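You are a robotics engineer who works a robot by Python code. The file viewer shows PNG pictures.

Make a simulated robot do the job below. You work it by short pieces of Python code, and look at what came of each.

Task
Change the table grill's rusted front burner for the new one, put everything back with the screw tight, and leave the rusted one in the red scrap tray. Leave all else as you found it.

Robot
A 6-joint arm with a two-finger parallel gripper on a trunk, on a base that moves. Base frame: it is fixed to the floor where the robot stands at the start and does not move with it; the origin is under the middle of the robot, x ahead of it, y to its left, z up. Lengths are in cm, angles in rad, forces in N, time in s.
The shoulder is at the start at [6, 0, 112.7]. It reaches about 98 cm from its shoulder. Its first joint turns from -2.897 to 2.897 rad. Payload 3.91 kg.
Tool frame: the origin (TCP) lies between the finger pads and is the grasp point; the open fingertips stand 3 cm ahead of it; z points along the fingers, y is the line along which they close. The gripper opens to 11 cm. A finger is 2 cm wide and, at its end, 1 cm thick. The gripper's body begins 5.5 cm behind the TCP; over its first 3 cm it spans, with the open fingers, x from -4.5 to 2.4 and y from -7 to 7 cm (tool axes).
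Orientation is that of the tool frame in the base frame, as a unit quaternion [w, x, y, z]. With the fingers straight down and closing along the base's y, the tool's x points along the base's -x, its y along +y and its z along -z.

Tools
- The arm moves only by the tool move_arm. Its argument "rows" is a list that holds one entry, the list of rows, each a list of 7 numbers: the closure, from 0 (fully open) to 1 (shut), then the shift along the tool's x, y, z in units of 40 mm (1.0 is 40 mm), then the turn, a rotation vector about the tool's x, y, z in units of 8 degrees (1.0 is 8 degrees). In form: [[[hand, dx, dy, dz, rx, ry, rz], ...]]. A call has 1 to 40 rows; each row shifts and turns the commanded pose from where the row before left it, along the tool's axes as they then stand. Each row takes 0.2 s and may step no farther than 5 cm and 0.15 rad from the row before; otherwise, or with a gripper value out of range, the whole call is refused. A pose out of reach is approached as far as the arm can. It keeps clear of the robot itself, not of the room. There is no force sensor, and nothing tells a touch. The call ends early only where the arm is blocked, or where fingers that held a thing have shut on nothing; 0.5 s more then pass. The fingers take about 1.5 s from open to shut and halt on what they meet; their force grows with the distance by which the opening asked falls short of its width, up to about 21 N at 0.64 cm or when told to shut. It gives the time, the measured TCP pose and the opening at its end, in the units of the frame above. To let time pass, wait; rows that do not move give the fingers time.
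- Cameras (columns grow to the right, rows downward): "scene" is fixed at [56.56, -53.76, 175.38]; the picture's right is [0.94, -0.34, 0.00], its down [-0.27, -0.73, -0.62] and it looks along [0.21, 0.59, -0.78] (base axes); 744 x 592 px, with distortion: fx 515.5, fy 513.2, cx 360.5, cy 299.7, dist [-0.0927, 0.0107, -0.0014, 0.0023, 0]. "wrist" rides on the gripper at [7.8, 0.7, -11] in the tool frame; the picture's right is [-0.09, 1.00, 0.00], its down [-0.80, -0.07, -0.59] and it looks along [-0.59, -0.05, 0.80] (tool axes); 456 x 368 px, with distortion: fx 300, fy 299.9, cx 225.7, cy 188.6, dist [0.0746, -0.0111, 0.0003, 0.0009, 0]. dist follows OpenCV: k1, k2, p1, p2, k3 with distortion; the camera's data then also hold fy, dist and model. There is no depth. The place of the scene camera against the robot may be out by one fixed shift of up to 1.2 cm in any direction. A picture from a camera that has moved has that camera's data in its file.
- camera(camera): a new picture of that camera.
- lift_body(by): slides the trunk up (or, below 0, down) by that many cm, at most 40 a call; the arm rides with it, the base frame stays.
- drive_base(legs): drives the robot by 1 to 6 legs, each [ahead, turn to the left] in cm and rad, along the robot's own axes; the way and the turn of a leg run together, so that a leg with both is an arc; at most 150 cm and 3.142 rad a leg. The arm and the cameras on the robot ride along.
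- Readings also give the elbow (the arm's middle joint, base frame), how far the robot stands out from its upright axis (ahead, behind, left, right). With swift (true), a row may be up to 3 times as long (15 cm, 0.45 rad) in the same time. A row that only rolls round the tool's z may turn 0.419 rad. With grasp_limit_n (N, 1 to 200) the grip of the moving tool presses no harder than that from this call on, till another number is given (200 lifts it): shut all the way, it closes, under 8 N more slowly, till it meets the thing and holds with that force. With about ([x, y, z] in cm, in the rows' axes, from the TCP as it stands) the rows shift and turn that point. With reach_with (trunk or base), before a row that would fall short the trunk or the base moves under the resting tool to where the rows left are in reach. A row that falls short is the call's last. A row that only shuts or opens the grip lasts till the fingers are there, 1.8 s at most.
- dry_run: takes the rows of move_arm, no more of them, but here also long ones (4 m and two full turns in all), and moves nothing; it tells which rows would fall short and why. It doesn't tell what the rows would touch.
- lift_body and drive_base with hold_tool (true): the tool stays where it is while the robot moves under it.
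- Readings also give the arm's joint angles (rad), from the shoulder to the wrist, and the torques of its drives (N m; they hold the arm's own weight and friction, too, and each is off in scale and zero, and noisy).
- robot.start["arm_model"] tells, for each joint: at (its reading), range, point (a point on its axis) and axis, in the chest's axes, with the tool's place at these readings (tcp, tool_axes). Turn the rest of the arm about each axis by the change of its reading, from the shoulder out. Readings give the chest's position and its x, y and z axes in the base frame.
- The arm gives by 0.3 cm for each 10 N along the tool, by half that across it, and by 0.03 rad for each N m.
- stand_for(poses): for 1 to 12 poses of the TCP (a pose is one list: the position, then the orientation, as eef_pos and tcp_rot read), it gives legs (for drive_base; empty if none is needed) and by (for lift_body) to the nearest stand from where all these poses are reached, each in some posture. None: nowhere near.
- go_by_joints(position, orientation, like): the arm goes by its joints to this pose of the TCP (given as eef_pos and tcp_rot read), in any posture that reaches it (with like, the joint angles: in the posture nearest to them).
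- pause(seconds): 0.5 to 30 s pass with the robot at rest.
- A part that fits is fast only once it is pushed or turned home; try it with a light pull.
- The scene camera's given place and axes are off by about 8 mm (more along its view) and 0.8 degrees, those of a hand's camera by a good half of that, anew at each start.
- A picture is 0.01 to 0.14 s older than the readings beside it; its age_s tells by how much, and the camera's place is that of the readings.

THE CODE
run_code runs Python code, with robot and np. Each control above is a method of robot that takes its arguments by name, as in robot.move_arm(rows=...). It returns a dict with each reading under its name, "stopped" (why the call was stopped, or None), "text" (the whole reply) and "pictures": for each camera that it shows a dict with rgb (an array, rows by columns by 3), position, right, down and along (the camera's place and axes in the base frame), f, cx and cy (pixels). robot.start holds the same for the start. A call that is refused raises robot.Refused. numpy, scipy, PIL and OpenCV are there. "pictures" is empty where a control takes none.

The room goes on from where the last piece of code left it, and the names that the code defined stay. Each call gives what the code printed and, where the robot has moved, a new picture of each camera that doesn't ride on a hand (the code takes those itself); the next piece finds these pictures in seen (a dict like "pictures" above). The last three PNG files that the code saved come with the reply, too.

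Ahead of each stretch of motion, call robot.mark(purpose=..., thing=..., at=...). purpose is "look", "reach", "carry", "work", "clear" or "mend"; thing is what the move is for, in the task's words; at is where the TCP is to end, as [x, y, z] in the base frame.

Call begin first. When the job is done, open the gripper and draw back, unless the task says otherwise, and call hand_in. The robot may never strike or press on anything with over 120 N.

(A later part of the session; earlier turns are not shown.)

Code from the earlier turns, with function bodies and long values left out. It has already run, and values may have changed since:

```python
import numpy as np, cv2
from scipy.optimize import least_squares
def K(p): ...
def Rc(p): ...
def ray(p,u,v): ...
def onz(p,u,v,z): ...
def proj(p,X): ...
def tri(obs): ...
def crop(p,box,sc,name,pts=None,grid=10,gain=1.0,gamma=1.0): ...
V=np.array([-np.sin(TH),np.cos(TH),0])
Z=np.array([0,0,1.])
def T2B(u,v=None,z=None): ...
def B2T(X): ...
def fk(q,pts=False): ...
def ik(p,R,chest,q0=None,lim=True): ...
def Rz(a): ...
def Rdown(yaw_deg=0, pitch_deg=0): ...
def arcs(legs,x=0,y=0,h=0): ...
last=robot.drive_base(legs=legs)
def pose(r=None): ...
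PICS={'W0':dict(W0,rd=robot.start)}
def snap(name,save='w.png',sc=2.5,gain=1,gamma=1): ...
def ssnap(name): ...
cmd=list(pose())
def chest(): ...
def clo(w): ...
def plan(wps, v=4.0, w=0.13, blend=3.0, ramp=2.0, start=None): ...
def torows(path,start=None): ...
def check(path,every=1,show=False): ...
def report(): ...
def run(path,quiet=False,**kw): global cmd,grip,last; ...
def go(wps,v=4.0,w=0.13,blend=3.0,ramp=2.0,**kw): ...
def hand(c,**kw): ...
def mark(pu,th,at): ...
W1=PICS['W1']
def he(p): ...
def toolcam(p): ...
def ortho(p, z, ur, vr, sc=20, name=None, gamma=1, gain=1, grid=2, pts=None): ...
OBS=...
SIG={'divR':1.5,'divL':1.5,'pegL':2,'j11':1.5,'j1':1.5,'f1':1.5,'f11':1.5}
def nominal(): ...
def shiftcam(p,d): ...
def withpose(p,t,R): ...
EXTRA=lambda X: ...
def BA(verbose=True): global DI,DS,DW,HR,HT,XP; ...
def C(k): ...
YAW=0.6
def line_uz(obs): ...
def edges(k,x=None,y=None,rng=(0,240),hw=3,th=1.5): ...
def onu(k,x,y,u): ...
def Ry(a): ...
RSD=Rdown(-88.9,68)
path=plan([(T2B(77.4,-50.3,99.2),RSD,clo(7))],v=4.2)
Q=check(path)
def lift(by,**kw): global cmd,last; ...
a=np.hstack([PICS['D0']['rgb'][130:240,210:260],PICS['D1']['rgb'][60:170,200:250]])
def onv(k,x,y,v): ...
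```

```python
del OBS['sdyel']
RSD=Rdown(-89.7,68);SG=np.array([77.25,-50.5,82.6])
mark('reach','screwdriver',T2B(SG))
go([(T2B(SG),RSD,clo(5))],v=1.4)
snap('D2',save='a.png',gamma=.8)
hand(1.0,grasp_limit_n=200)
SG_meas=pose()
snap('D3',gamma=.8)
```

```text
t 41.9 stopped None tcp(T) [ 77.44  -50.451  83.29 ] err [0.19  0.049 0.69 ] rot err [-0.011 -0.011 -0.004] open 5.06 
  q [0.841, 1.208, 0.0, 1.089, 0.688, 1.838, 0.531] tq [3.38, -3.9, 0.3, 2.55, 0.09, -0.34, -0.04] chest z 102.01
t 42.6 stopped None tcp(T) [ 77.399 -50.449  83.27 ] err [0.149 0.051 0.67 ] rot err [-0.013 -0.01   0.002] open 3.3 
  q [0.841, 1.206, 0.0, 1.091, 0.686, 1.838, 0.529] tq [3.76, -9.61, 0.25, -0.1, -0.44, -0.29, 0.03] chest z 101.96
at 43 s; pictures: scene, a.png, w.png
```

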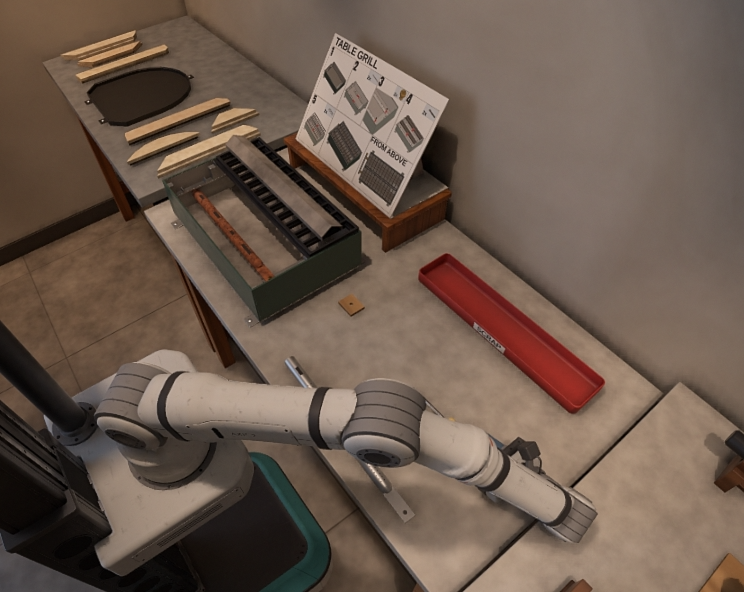

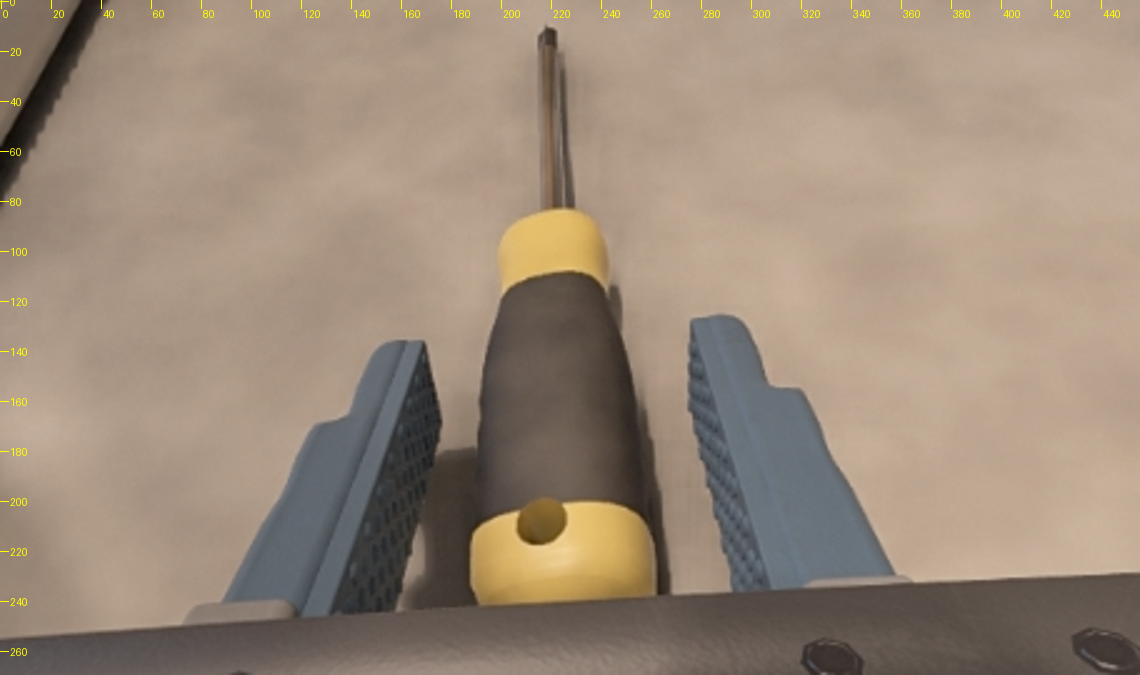

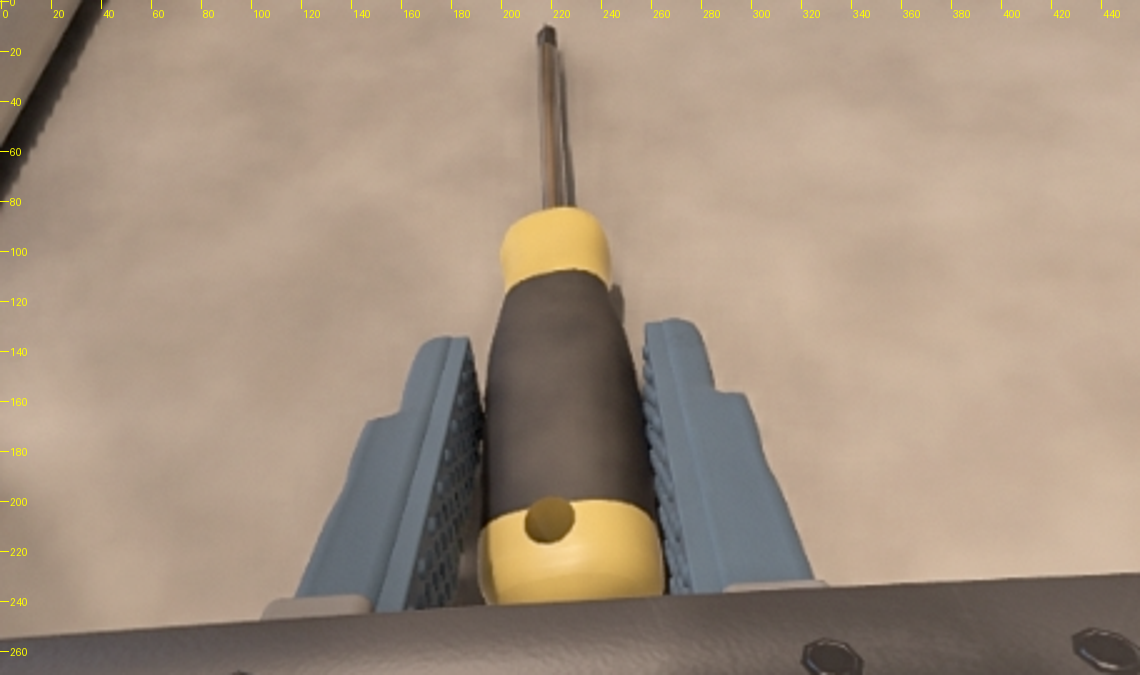

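```python
RSD=Rdown(-89.7,67.7)
SG2=np.array([77.25,-39.5,82.65])
mark('mend','screwdriver',T2B(SG2))
go([(T2B(SG[0],SG[1]+.3,85.2),RSD,None,1.3),(T2B(SG2[0],SG2[1],85.2),None,None,2.5),(T2B(SG2[0],SG2[1],83.3),None,None,.8)],blend=1.5)
snap('D4',gamma=.8)
```

```text
STOPPED t: 44.2
eef_pos: [86.7, -18.4, 85.19]
tcp_rot: [-0.449, 0.49, 0.67, 0.329]
opening: 0.01
joint angles: [0.77, 1.045, 0.0, 1.391, 0.726, 1.703, 0.483]
joint torques: [0.04, -26.25, 0.4, -5.11, 0.46, 1.01, -0.01]
elbow: [68.04, -24.11, 118.47]
joints allow a turn about the tool's z of: [2.443, -3.491]
trunk travel left (down, up): [-44.4, 16.6]
robot x, y, heading: [30.46, -9.36, 0.299]
stands out: [57.1, 26.0, 26.3, 49.7]
chest position: [30.2, -9.57, 102.02]
chest axes: [[0.956, 0.2934, -0.0002], [-0.2934, 0.956, -0.0002], [0.0001, 0.0003, 1.0]]
stopped in row 7: the held thing left the tool; the commanded pose is now the measured one
t 44.2 stopped stopped in row 7: the held thing left the tool; the commanded pose is now the measured one tcp(T) [ 77.306 -43.35   85.19 ] err [ 0.056 -3.85   1.89 ] rot err [-0.    -0.001  0.   ] open 0.01 
  q [0.77, 1.045, 0.0, 1.391, 0.726, 1.703, 0.483] tq [0.04, -26.25, 0.4, -5.11, 0.46, 1.01, -0.01] chest z 102.02
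at 44 s; pictures: scene, w.png
```

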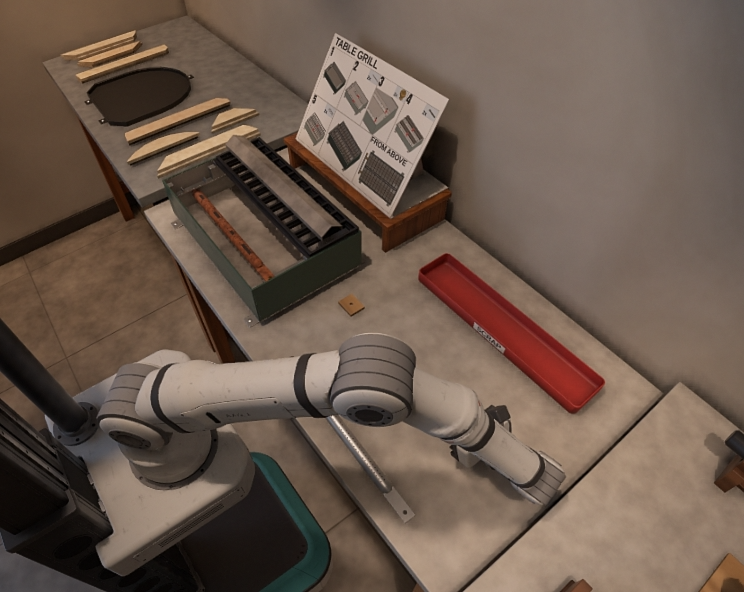

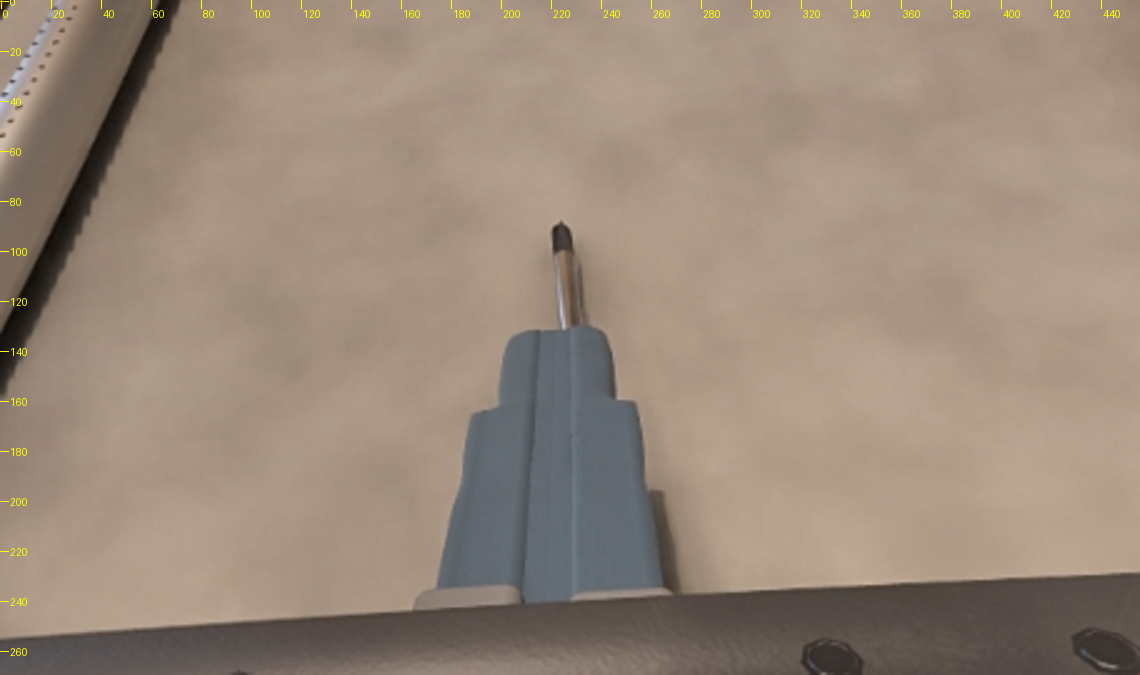

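```python
grip=1.0
print('tip now',B2T(onz(C('D4'),224,88.3,80.7)),'D2',B2T(onz(C('D2'),218.3,10.6,80.7)),'shaft',B2T(onz(C('D4'),227.2,129,80.95)))
for a,b in (((211.5,172.5),(200.2,117)),((245.2,171),(242.7,115.5)),((229,166.9),(222,108.2))):
    X,e=tri([(C('D1'),*a),(C('D2'),*b)]);print(B2T(X),e)
X,e=tri([(C('D2'),216.2,208),(C('S'),478.8,451.3)]);print('hole',B2T(X),e)
ortho(C('D2'),81.8,(73,81),(-55,-30),48,'a.png',gamma=.8,grid=1)
crop(PICS['D3'],(160,70,290,250),6,'b.png',gamma=.7)
a=np.hstack([PICS['D2']['rgb'][0:40,203:233],PICS['D4']['rgb'][75:115,210:240]])
crop(a,(0,0,60,40),18,'c.png',grid=5,gamma=.6)
```

```text
tip now [ 77.057 -31.91   80.7  ] D2 [ 77.19  -32.352  80.7  ] shaft [ 77.204 -36.239  80.95 ]
[ 76.193 -45.6    82.633] [0.02, 0.02]
[ 78.505 -45.457  82.381] [0.0, 0.0]
[ 77.427 -45.55   83.109] [0.0, 0.0]
hole [ 77.098 -51.708  83.623] [0.04, 0.04]
at 44 s; pictures: a.png, b.png, c.png
```

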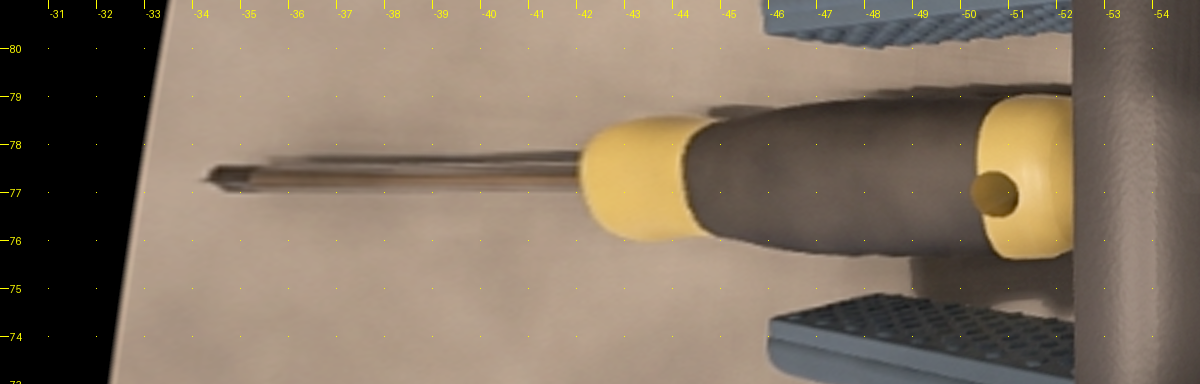

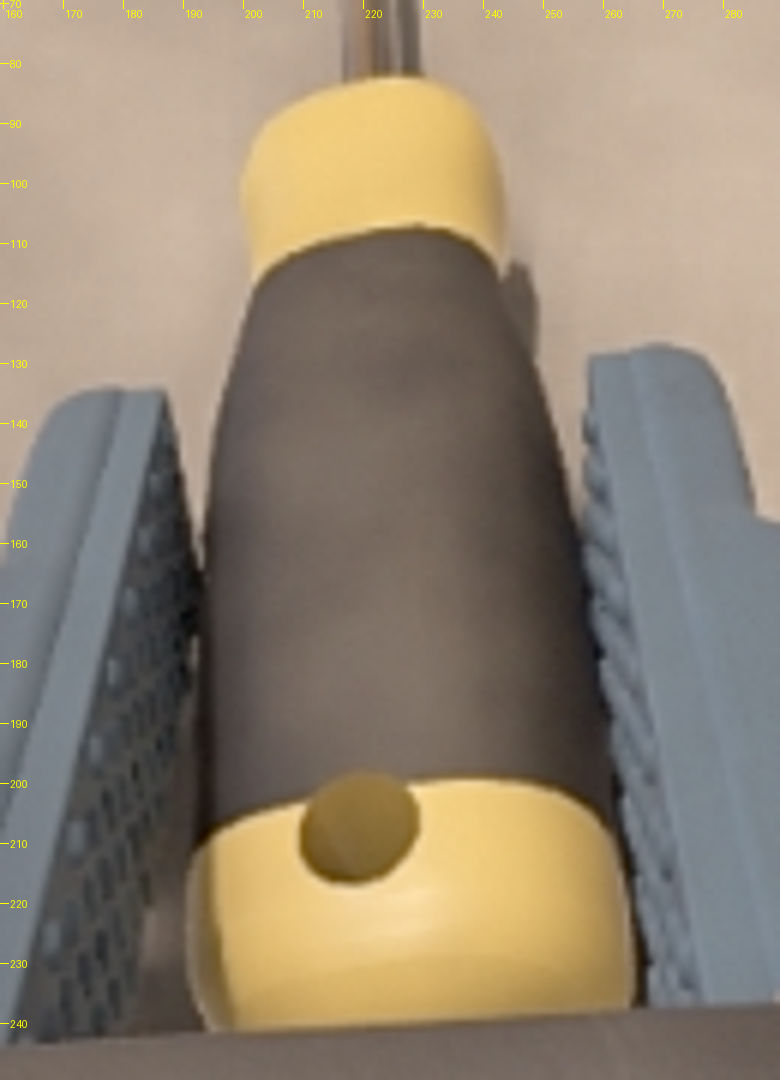

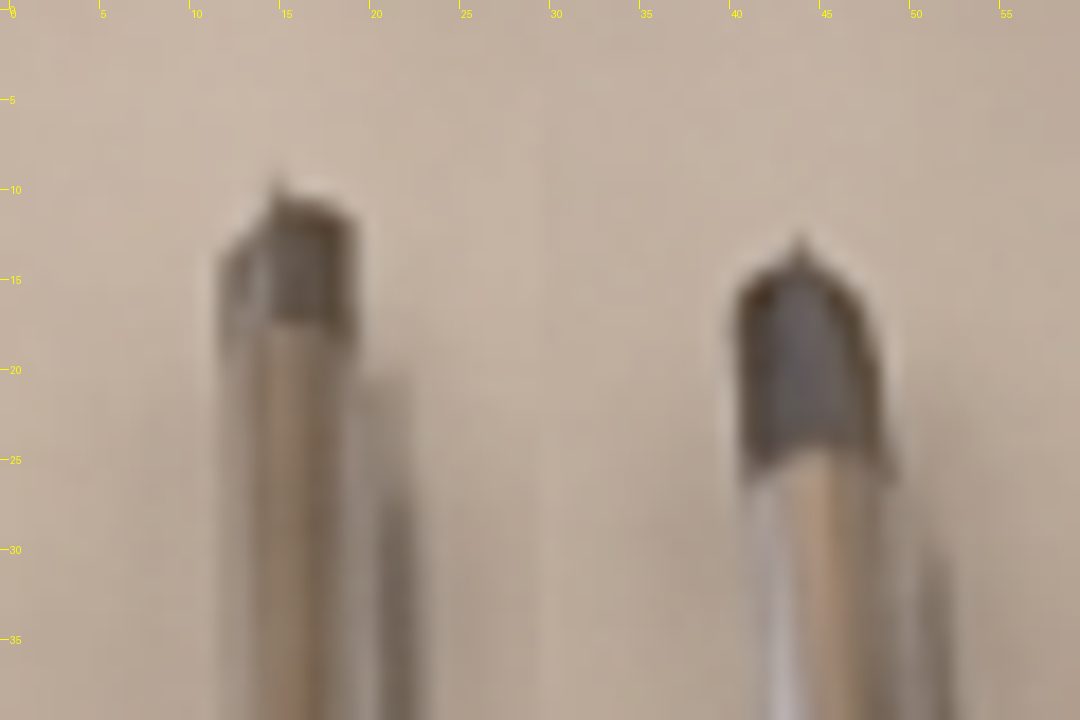

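```python
RSD=Rdown(-88.5,45);SG=np.array([77.5,-50.0,83.25])
mark('mend','screwdriver',T2B(SG))
go([(T2B(SG+[0,-.5,3.6]),RSD,clo(5.5))],v=1.6)
snap('D5',gamma=.8)
ortho(C('D5'),81.8,(73,81),(-55,-30),48,'a.png',gamma=.8,grid=1)
```

```text
t 46.0 stopped None tcp(T) [ 77.195 -50.668  86.9  ] err [-0.305 -0.168  0.05 ] rot err [ 0.002 -0.002 -0.005] open 5.5 
  q [0.798, 0.949, 0.0, 1.314, 0.504, 1.517, 0.55] tq [0.66, -26.75, 0.13, -6.36, 0.27, 0.82, 0.05] chest z 102.02
at 46 s; pictures: scene, w.png, a.png
```

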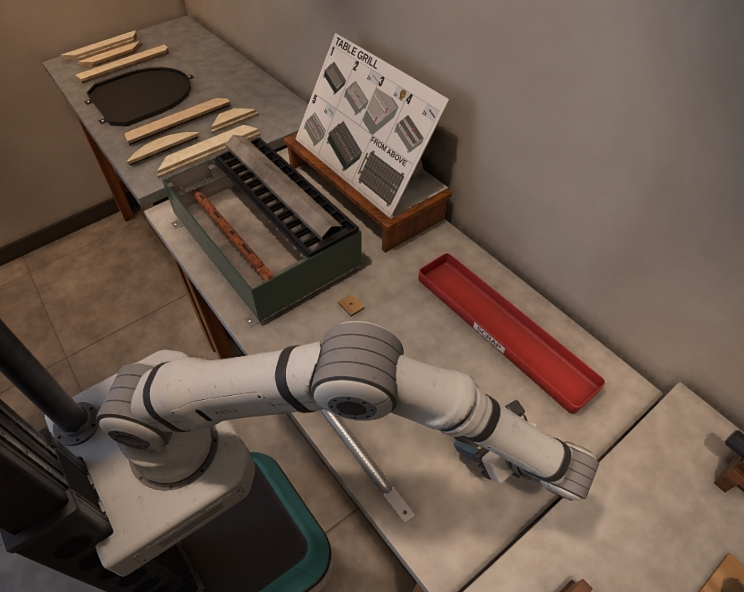

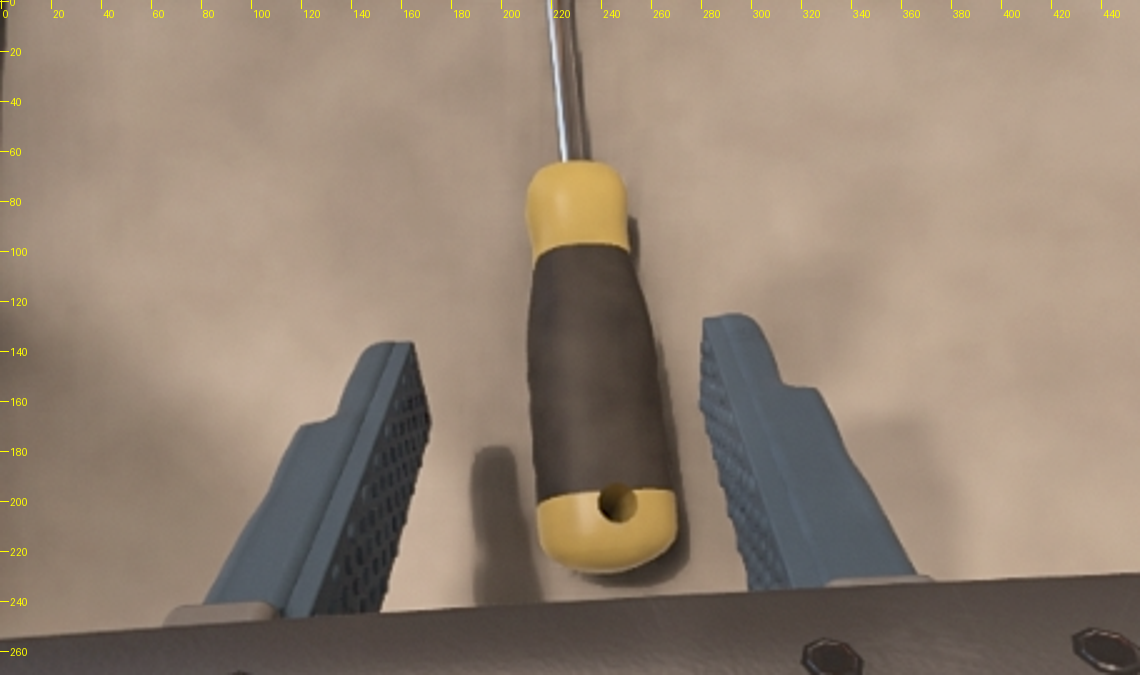

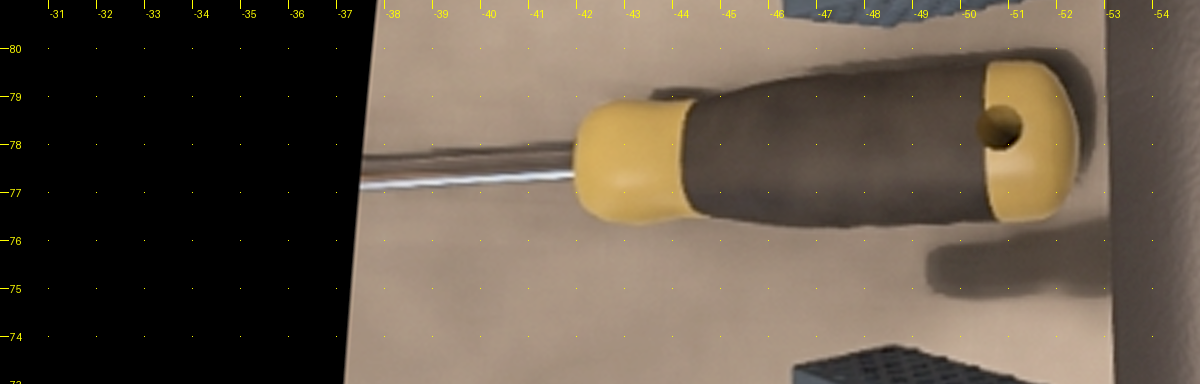

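```python
RSD=Rdown(-87,45);SG=np.array([78.15,-49.95,83.25])
mark('reach','screwdriver',T2B(SG))
go([(T2B(SG),RSD,clo(4.8))],v=1.0)
snap('D6',save='a.png',gamma=.8)
if abs(pose()[0][2]-SG[2])<.3:
    hand(1.0)
SG_meas=pose()
snap('D7',gamma=.8)
```

```text
t 47.5 stopped None tcp(T) [ 78.014 -50.022  83.29 ] err [-0.136 -0.072  0.04 ] rot err [ 0.001  0.    -0.002] open 4.81 
  q [0.778, 1.018, 0.0, 1.29, 0.501, 1.484, 0.524] tq [0.4, -27.5, -0.05, -5.95, 0.25, 0.85, 0.0] chest z 102.02
t 48.3 stopped None tcp(T) [ 78.003 -50.092  83.22 ] err [-0.147 -0.142 -0.03 ] rot err [ 0.003 -0.002 -0.004] open 3.29 
  q [0.778, 1.018, 0.0, 1.292, 0.501, 1.484, 0.524] tq [-0.03, -27.1, 0.61, -5.55, 0.32, 0.77, 0.03] chest z 102.02
at 48 s; pictures: scene, a.png, w.png
```

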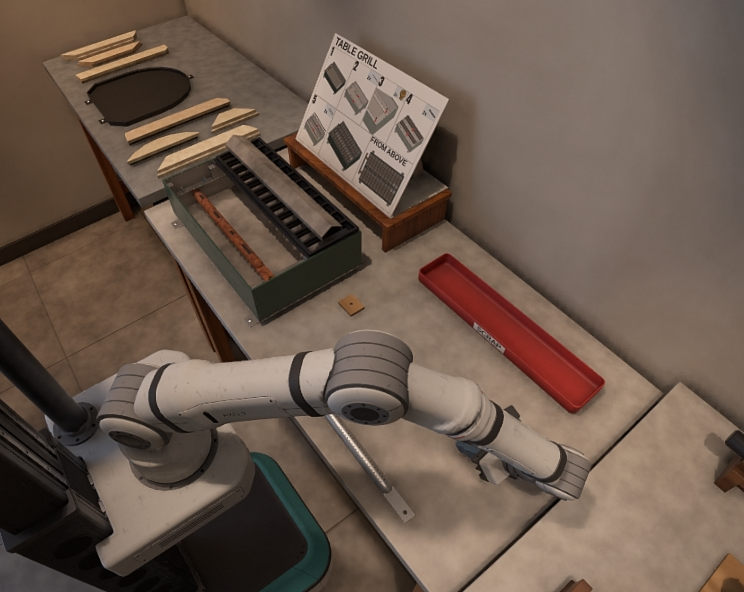

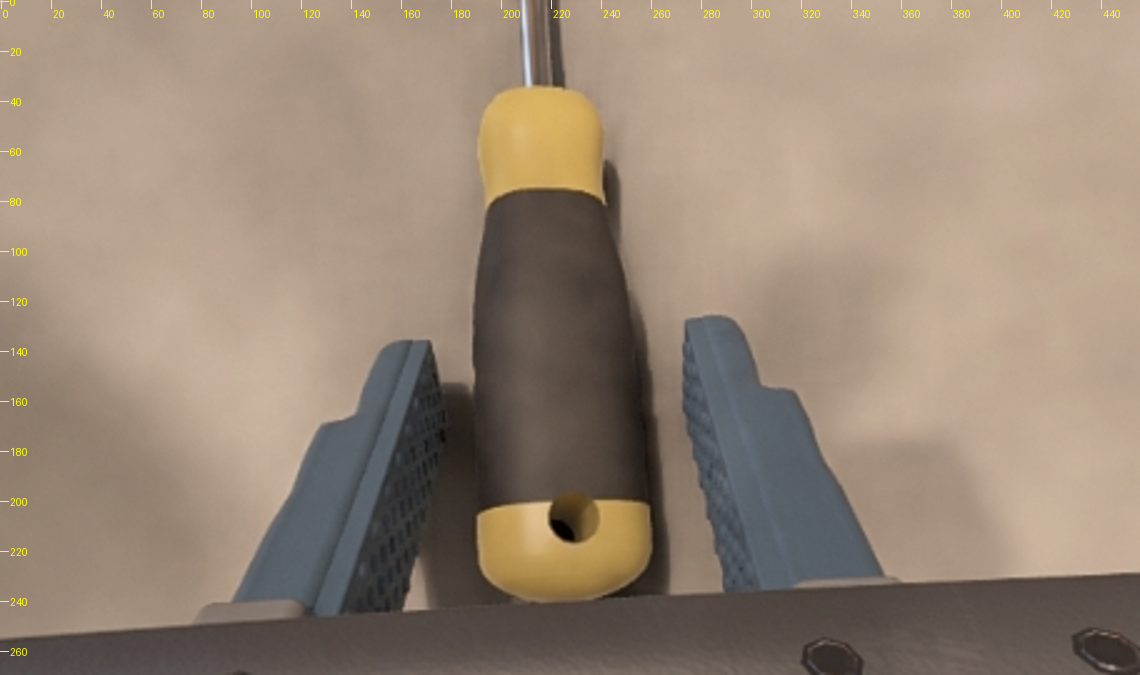

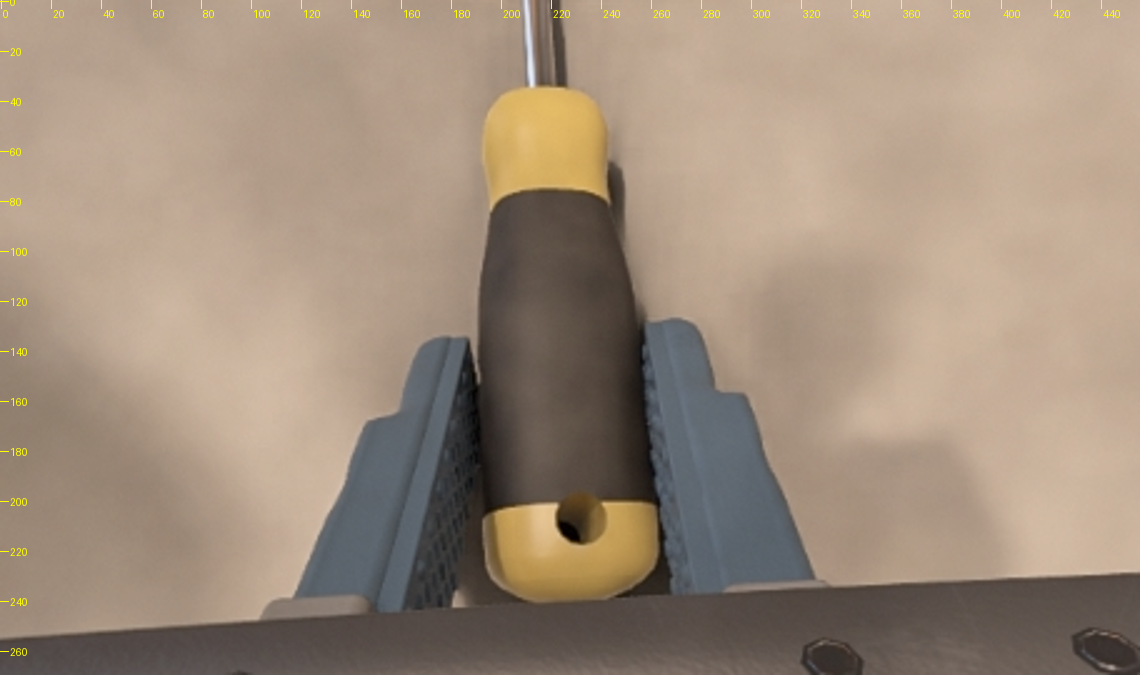

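```python
mark('carry','screwdriver',T2B(SG+[0,0,3]))
go([(T2B(SG+[0,.5,3]),)],v=1.0)
snap('D8',gamma=.8)
```

```text
t 49.8 stopped None tcp(T) [ 77.915 -49.499  86.22 ] err [-0.235 -0.049 -0.03 ] rot err [-0.    -0.001 -0.006] open 3.29 
  q [0.773, 0.958, 0.0, 1.318, 0.503, 1.506, 0.543] tq [-0.2, -27.65, 0.24, -6.44, 0.42, 1.01, -0.02] chest z 102.02
at 50 s; pictures: scene, w.png
```

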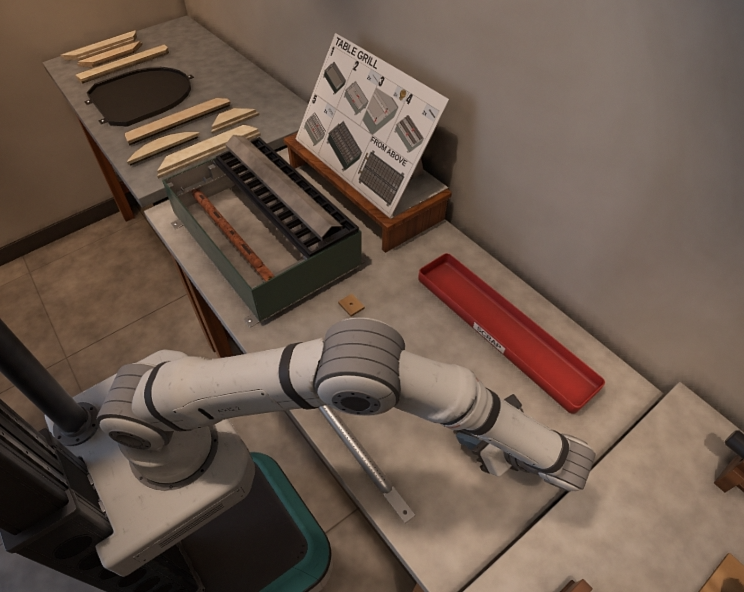

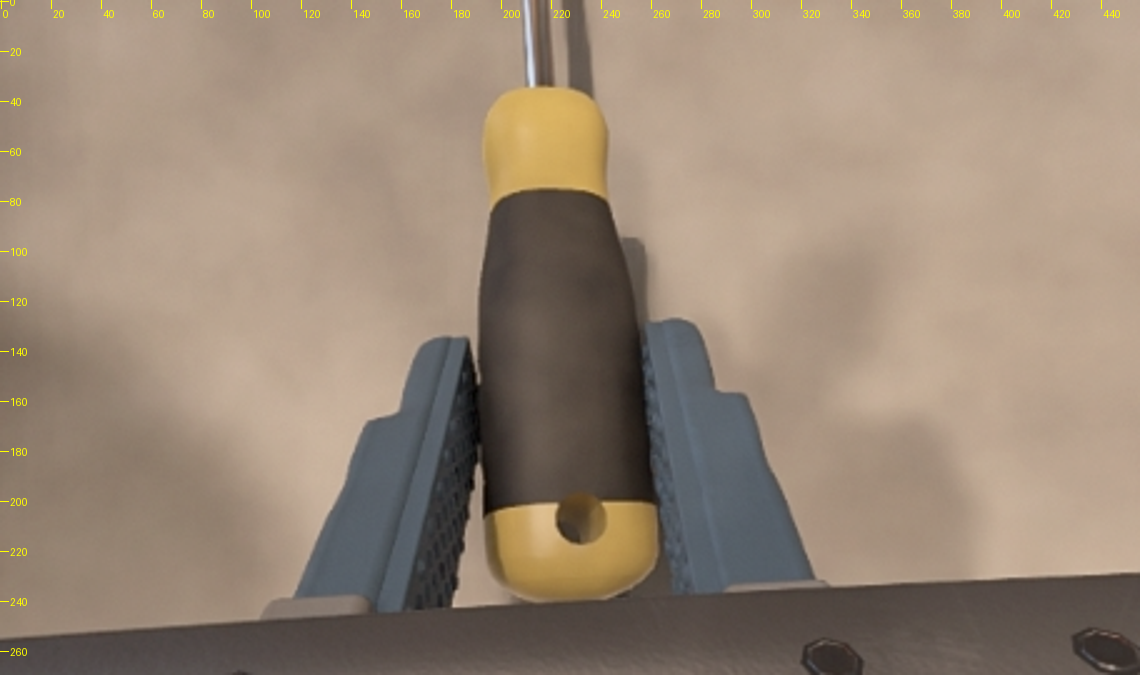

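```python
RV=Rdown(YAW-90)
def arcpt(th,u=68,L=16.75,zc=2.05,ztip=89.5):
    t=np.radians(th);return T2B(u,0.11-L*np.sin(t)-0.3*max(0,1-th/35),ztip+L*np.cos(t)+zc)
mark('carry','screwdriver',arcpt(41.2))
path=plan([(T2B(76,-40,94),Rdown(-88,36)),(arcpt(41.2)-1.0*V,RV)],v=3.5,blend=6);check(path)
run(path)
snap('D9',gamma=.8);crop(ssnap('s9'),(220,170,400,340),6,'a.png',gamma=.7)
```

```text
rows 15 maxerr 0.0 
 min [-0.176 -0.003  0.     1.35  -0.     0.938  0.546] 
 max [0.762 0.934 0.    2.169 0.501 1.489 1.732] 
 step [0.118 0.095 0.    0.107 0.084 0.07  0.172]
t 53.3 stopped None tcp(T) [ 68.079 -11.705 104.3  ] err [0.079 0.218 0.147] rot err [ 0.001 -0.002  0.001] open 3.29 
  q [-0.178, -0.005, 0.0, 2.157, 0.0, 0.984, 1.735] tq [0.49, -10.17, 0.09, -7.34, 0.08, -0.05, -0.09] chest z 102.02
at 53 s; pictures: scene, w.png, a.png
```

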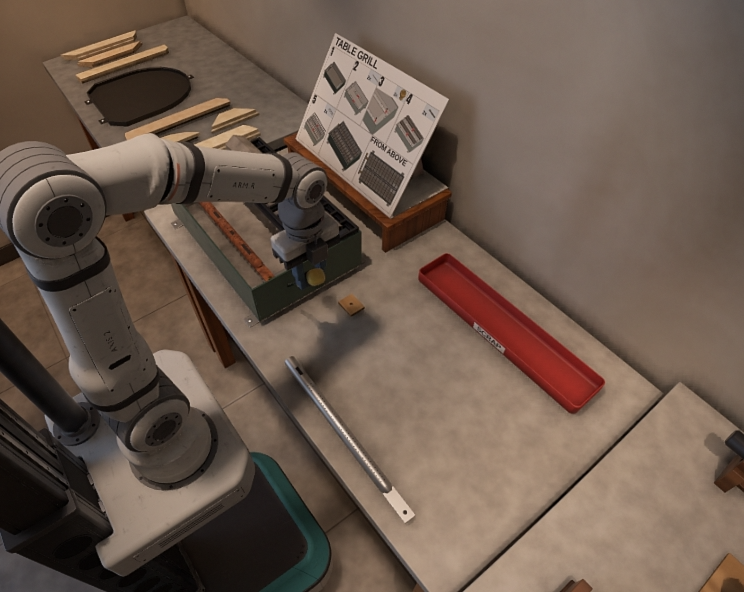

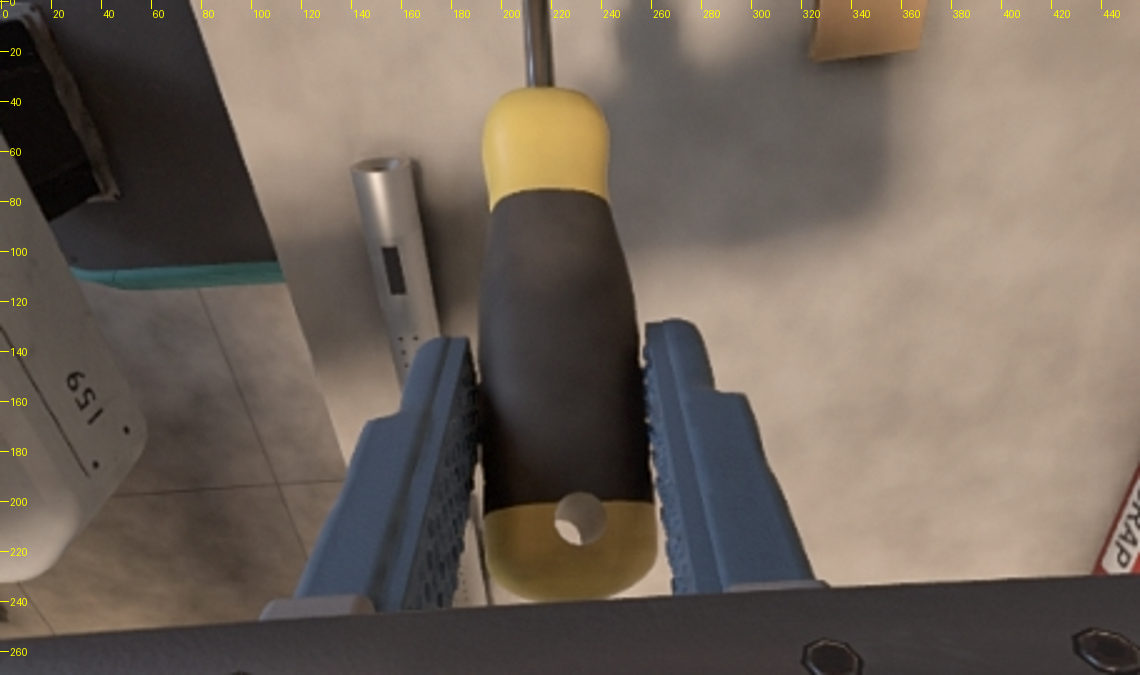

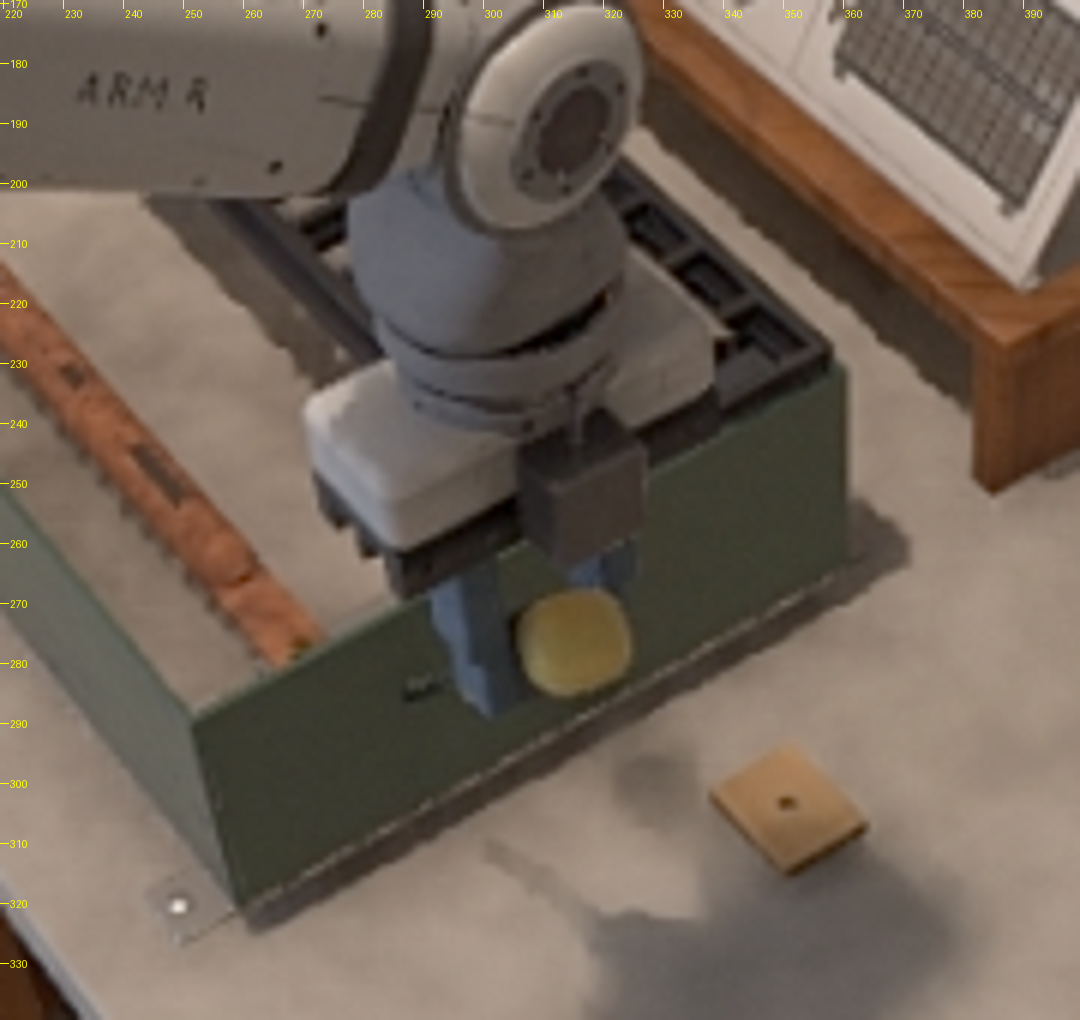

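```python
mark('work','screwdriver',arcpt(0))
go([(arcpt(t),) for t in (41.2,35,28,21,15)],v=1.0,grasp_limit_n=9)
snap('D10',gamma=.8);crop(ssnap('s10'),(220,170,400,340),6,'a.png',gamma=.7)
```

```text
t 56.2 stopped None tcp(T) [ 67.784  -4.448 107.63 ] err [-0.216 -0.052 -0.099] rot err [-0.    -0.003 -0.001] open 3.17 
  q [-0.368, 0.0, 0.0, 2.053, -0.002, 1.087, 1.927] tq [-0.5, -10.75, 0.05, -7.69, 0.06, 0.05, -0.01] chest z 102.02
at 56 s; pictures: scene, w.png, a.png
```

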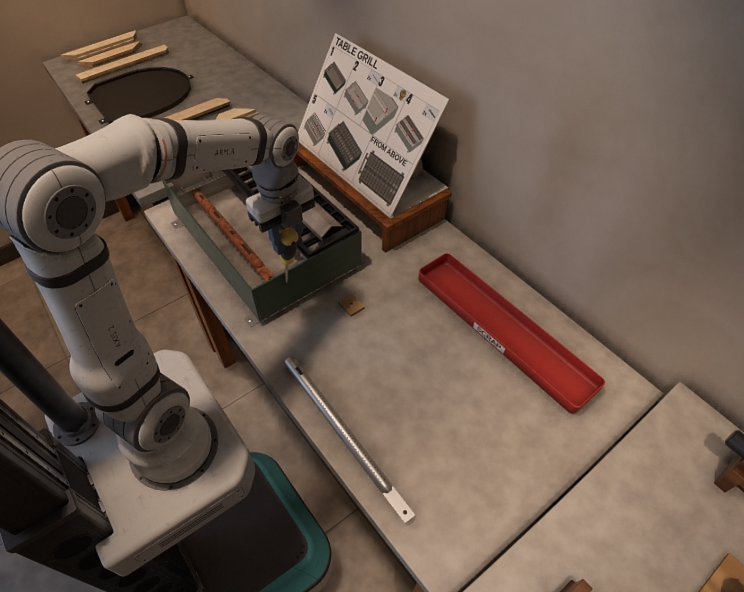

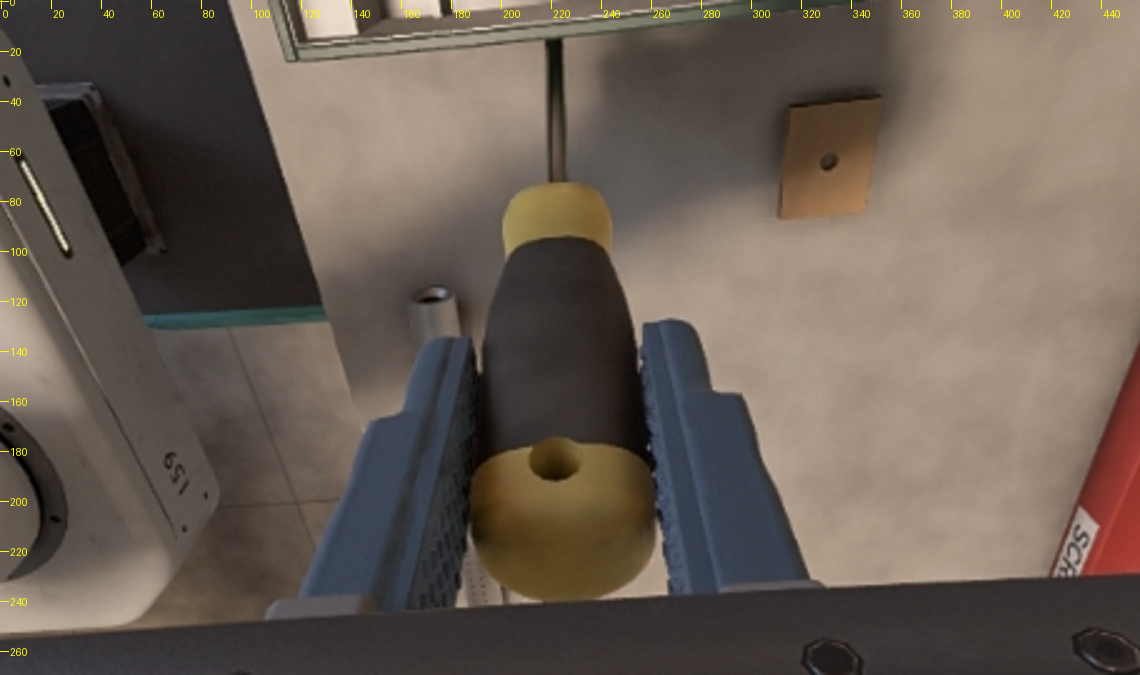

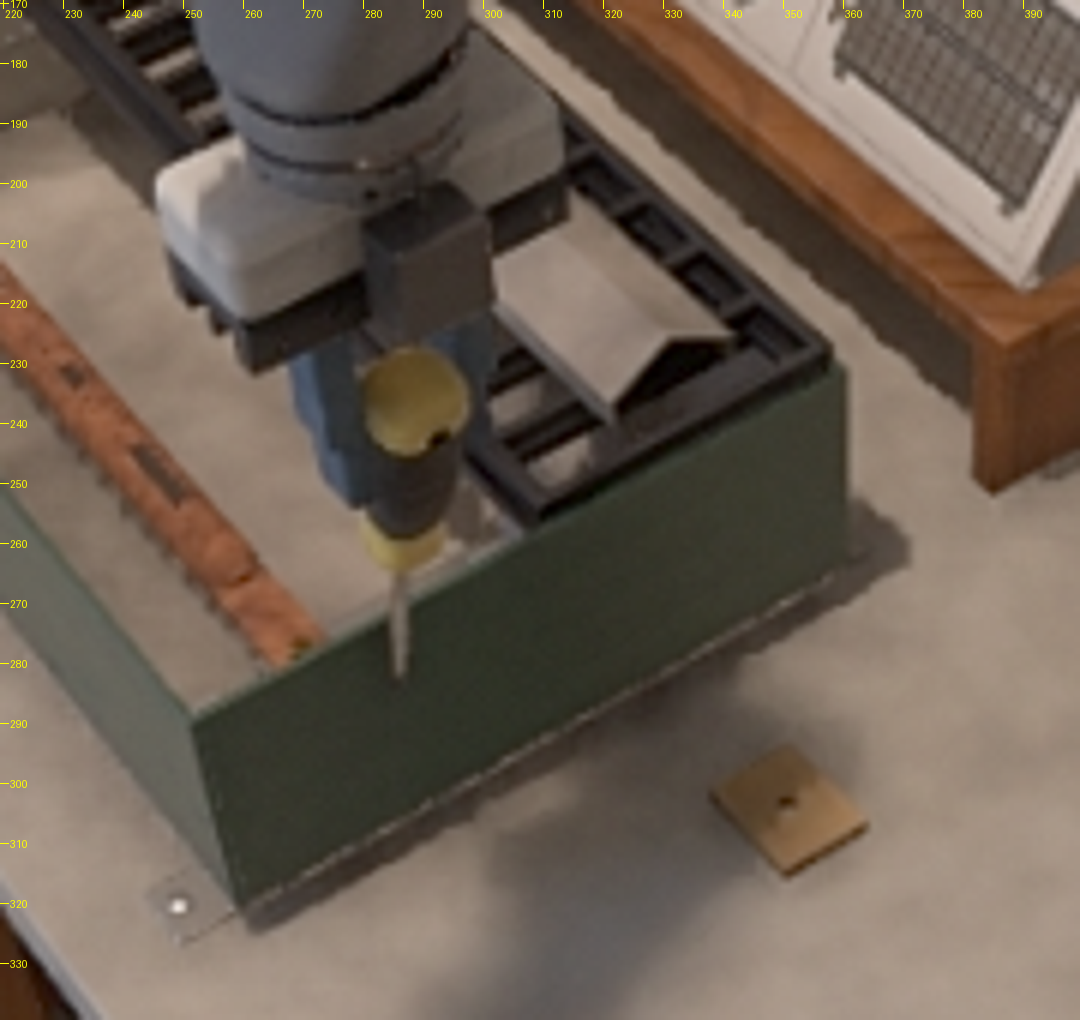

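```python
BA(False)
def TC(): return shiftcam(withpose(W1,HT,HR),DW)
def sdpt(tx,tz,th,s,r): 
    t=np.radians(th);return np.array([tx-s*np.sin(t)+r*np.cos(t),0,tz-s*np.cos(t)-r*np.sin(t)])
s1=least_squares(lambda s:proj(TC(),sdpt(11.05,14.65,41.2,s[0],1.2))[0,1]-75,[12]).x[0]
s2=least_squares(lambda s:proj(TC(),sdpt(11.05,14.65,41.2,s[0],1.6))[0,1]-206.8,[18]).x[0]
print(s1,s2)
def sdfit(row1,row2,tx=None,rowtip=None):
    def f(x):
        r=[proj(TC(),sdpt(*x,s1,1.2))[0,1]-row1,proj(TC(),sdpt(*x,s2,1.6))[0,1]-row2]
        r.append((x[0]-tx)*20 if tx is not None else proj(TC(),sdpt(*x,0,0))[0,1]-rowtip);return r
    x=least_squares(f,[3,18,10]).x;print('tip x,z,angle',x,'axis x at z=3,0,-1.5',[round(x[0]-(x[1]-z)*np.tan(np.radians(x[2])),2) for z in (3,0,-1.5)]);return x
sdfit(94.3,182.7,tx=4.36)
sdfit(108.2,208,rowtip=10.6)
p,R=pose();c=C('s10')
pts=proj(c,[p+R@np.array(a) for a in [(-1,-2.8,3),(1,-2.8,3),(-1,-1.6,3)]]+[p+R@sdpt(4.36,18.2,15,s,0) for s in (0,1.5,10,12.7,20.4)])
crop(c,(255,205,315,295),12,'a.png',pts=pts,gamma=.6,grid=5)
```

```text
12.974034445462188 19.392346601871846
tip x,z,angle [ 4.36  18.049 15.283] axis x at z=3,0,-1.5 [np.float64(0.25), np.float64(-0.57), np.float64(-0.98)]
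tip x,z,angle [ 4.5   17.285 18.215] axis x at z=3,0,-1.5 [np.float64(-0.2), np.float64(-1.19), np.float64(-1.68)]
at 56 s; pictures: a.png
```

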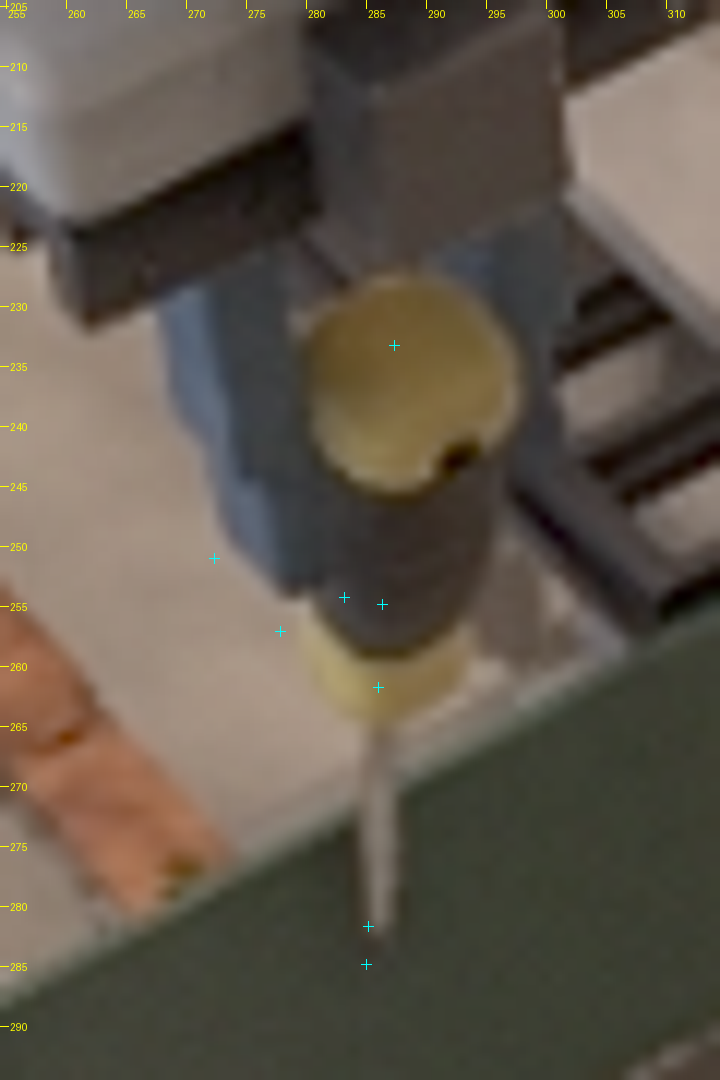

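```python
go([(arcpt(t),) for t in (10,5,0.0)],v=0.9)
snap('D11',save='a.png',gamma=.8)
mark('carry','screwdriver',T2B(67.3,6.6,106))
go([(arcpt(0)-0.4*V+Z*5.6,None,None,1.6),(T2B(67.4,3.5,113.9),None,None,1.6)],blend=1,grasp_limit_n=200)
snap('D12',gamma=.8);crop(ssnap('s12'),(220,170,400,340),6,'b.png',gamma=.7)
```

```text
t 58.2 stopped None tcp(T) [ 67.86   -0.303 108.35 ] err [-0.14  -0.113  0.05 ] rot err [ 0.002  0.001 -0.001] open 3.15 
  q [-0.463, 0.033, 0.0, 1.993, 0.0, 1.115, 2.019] tq [-0.08, -11.35, 0.46, -7.94, 0.19, 0.02, 0.01] chest z 102.02
t 60.2 stopped None tcp(T) [ 67.347   3.396 113.98 ] err [-0.053 -0.104  0.08 ] rot err [ 0.002  0.001 -0.001] open 3.11 
  q [-0.548, 0.03, 0.0, 1.84, 0.002, 1.272, 2.105] tq [0.61, -11.91, 0.25, -8.22, -0.04, -0.03, -0.01] chest z 102.02
at 60 s; pictures: scene, a.png, w.png, b.png
```

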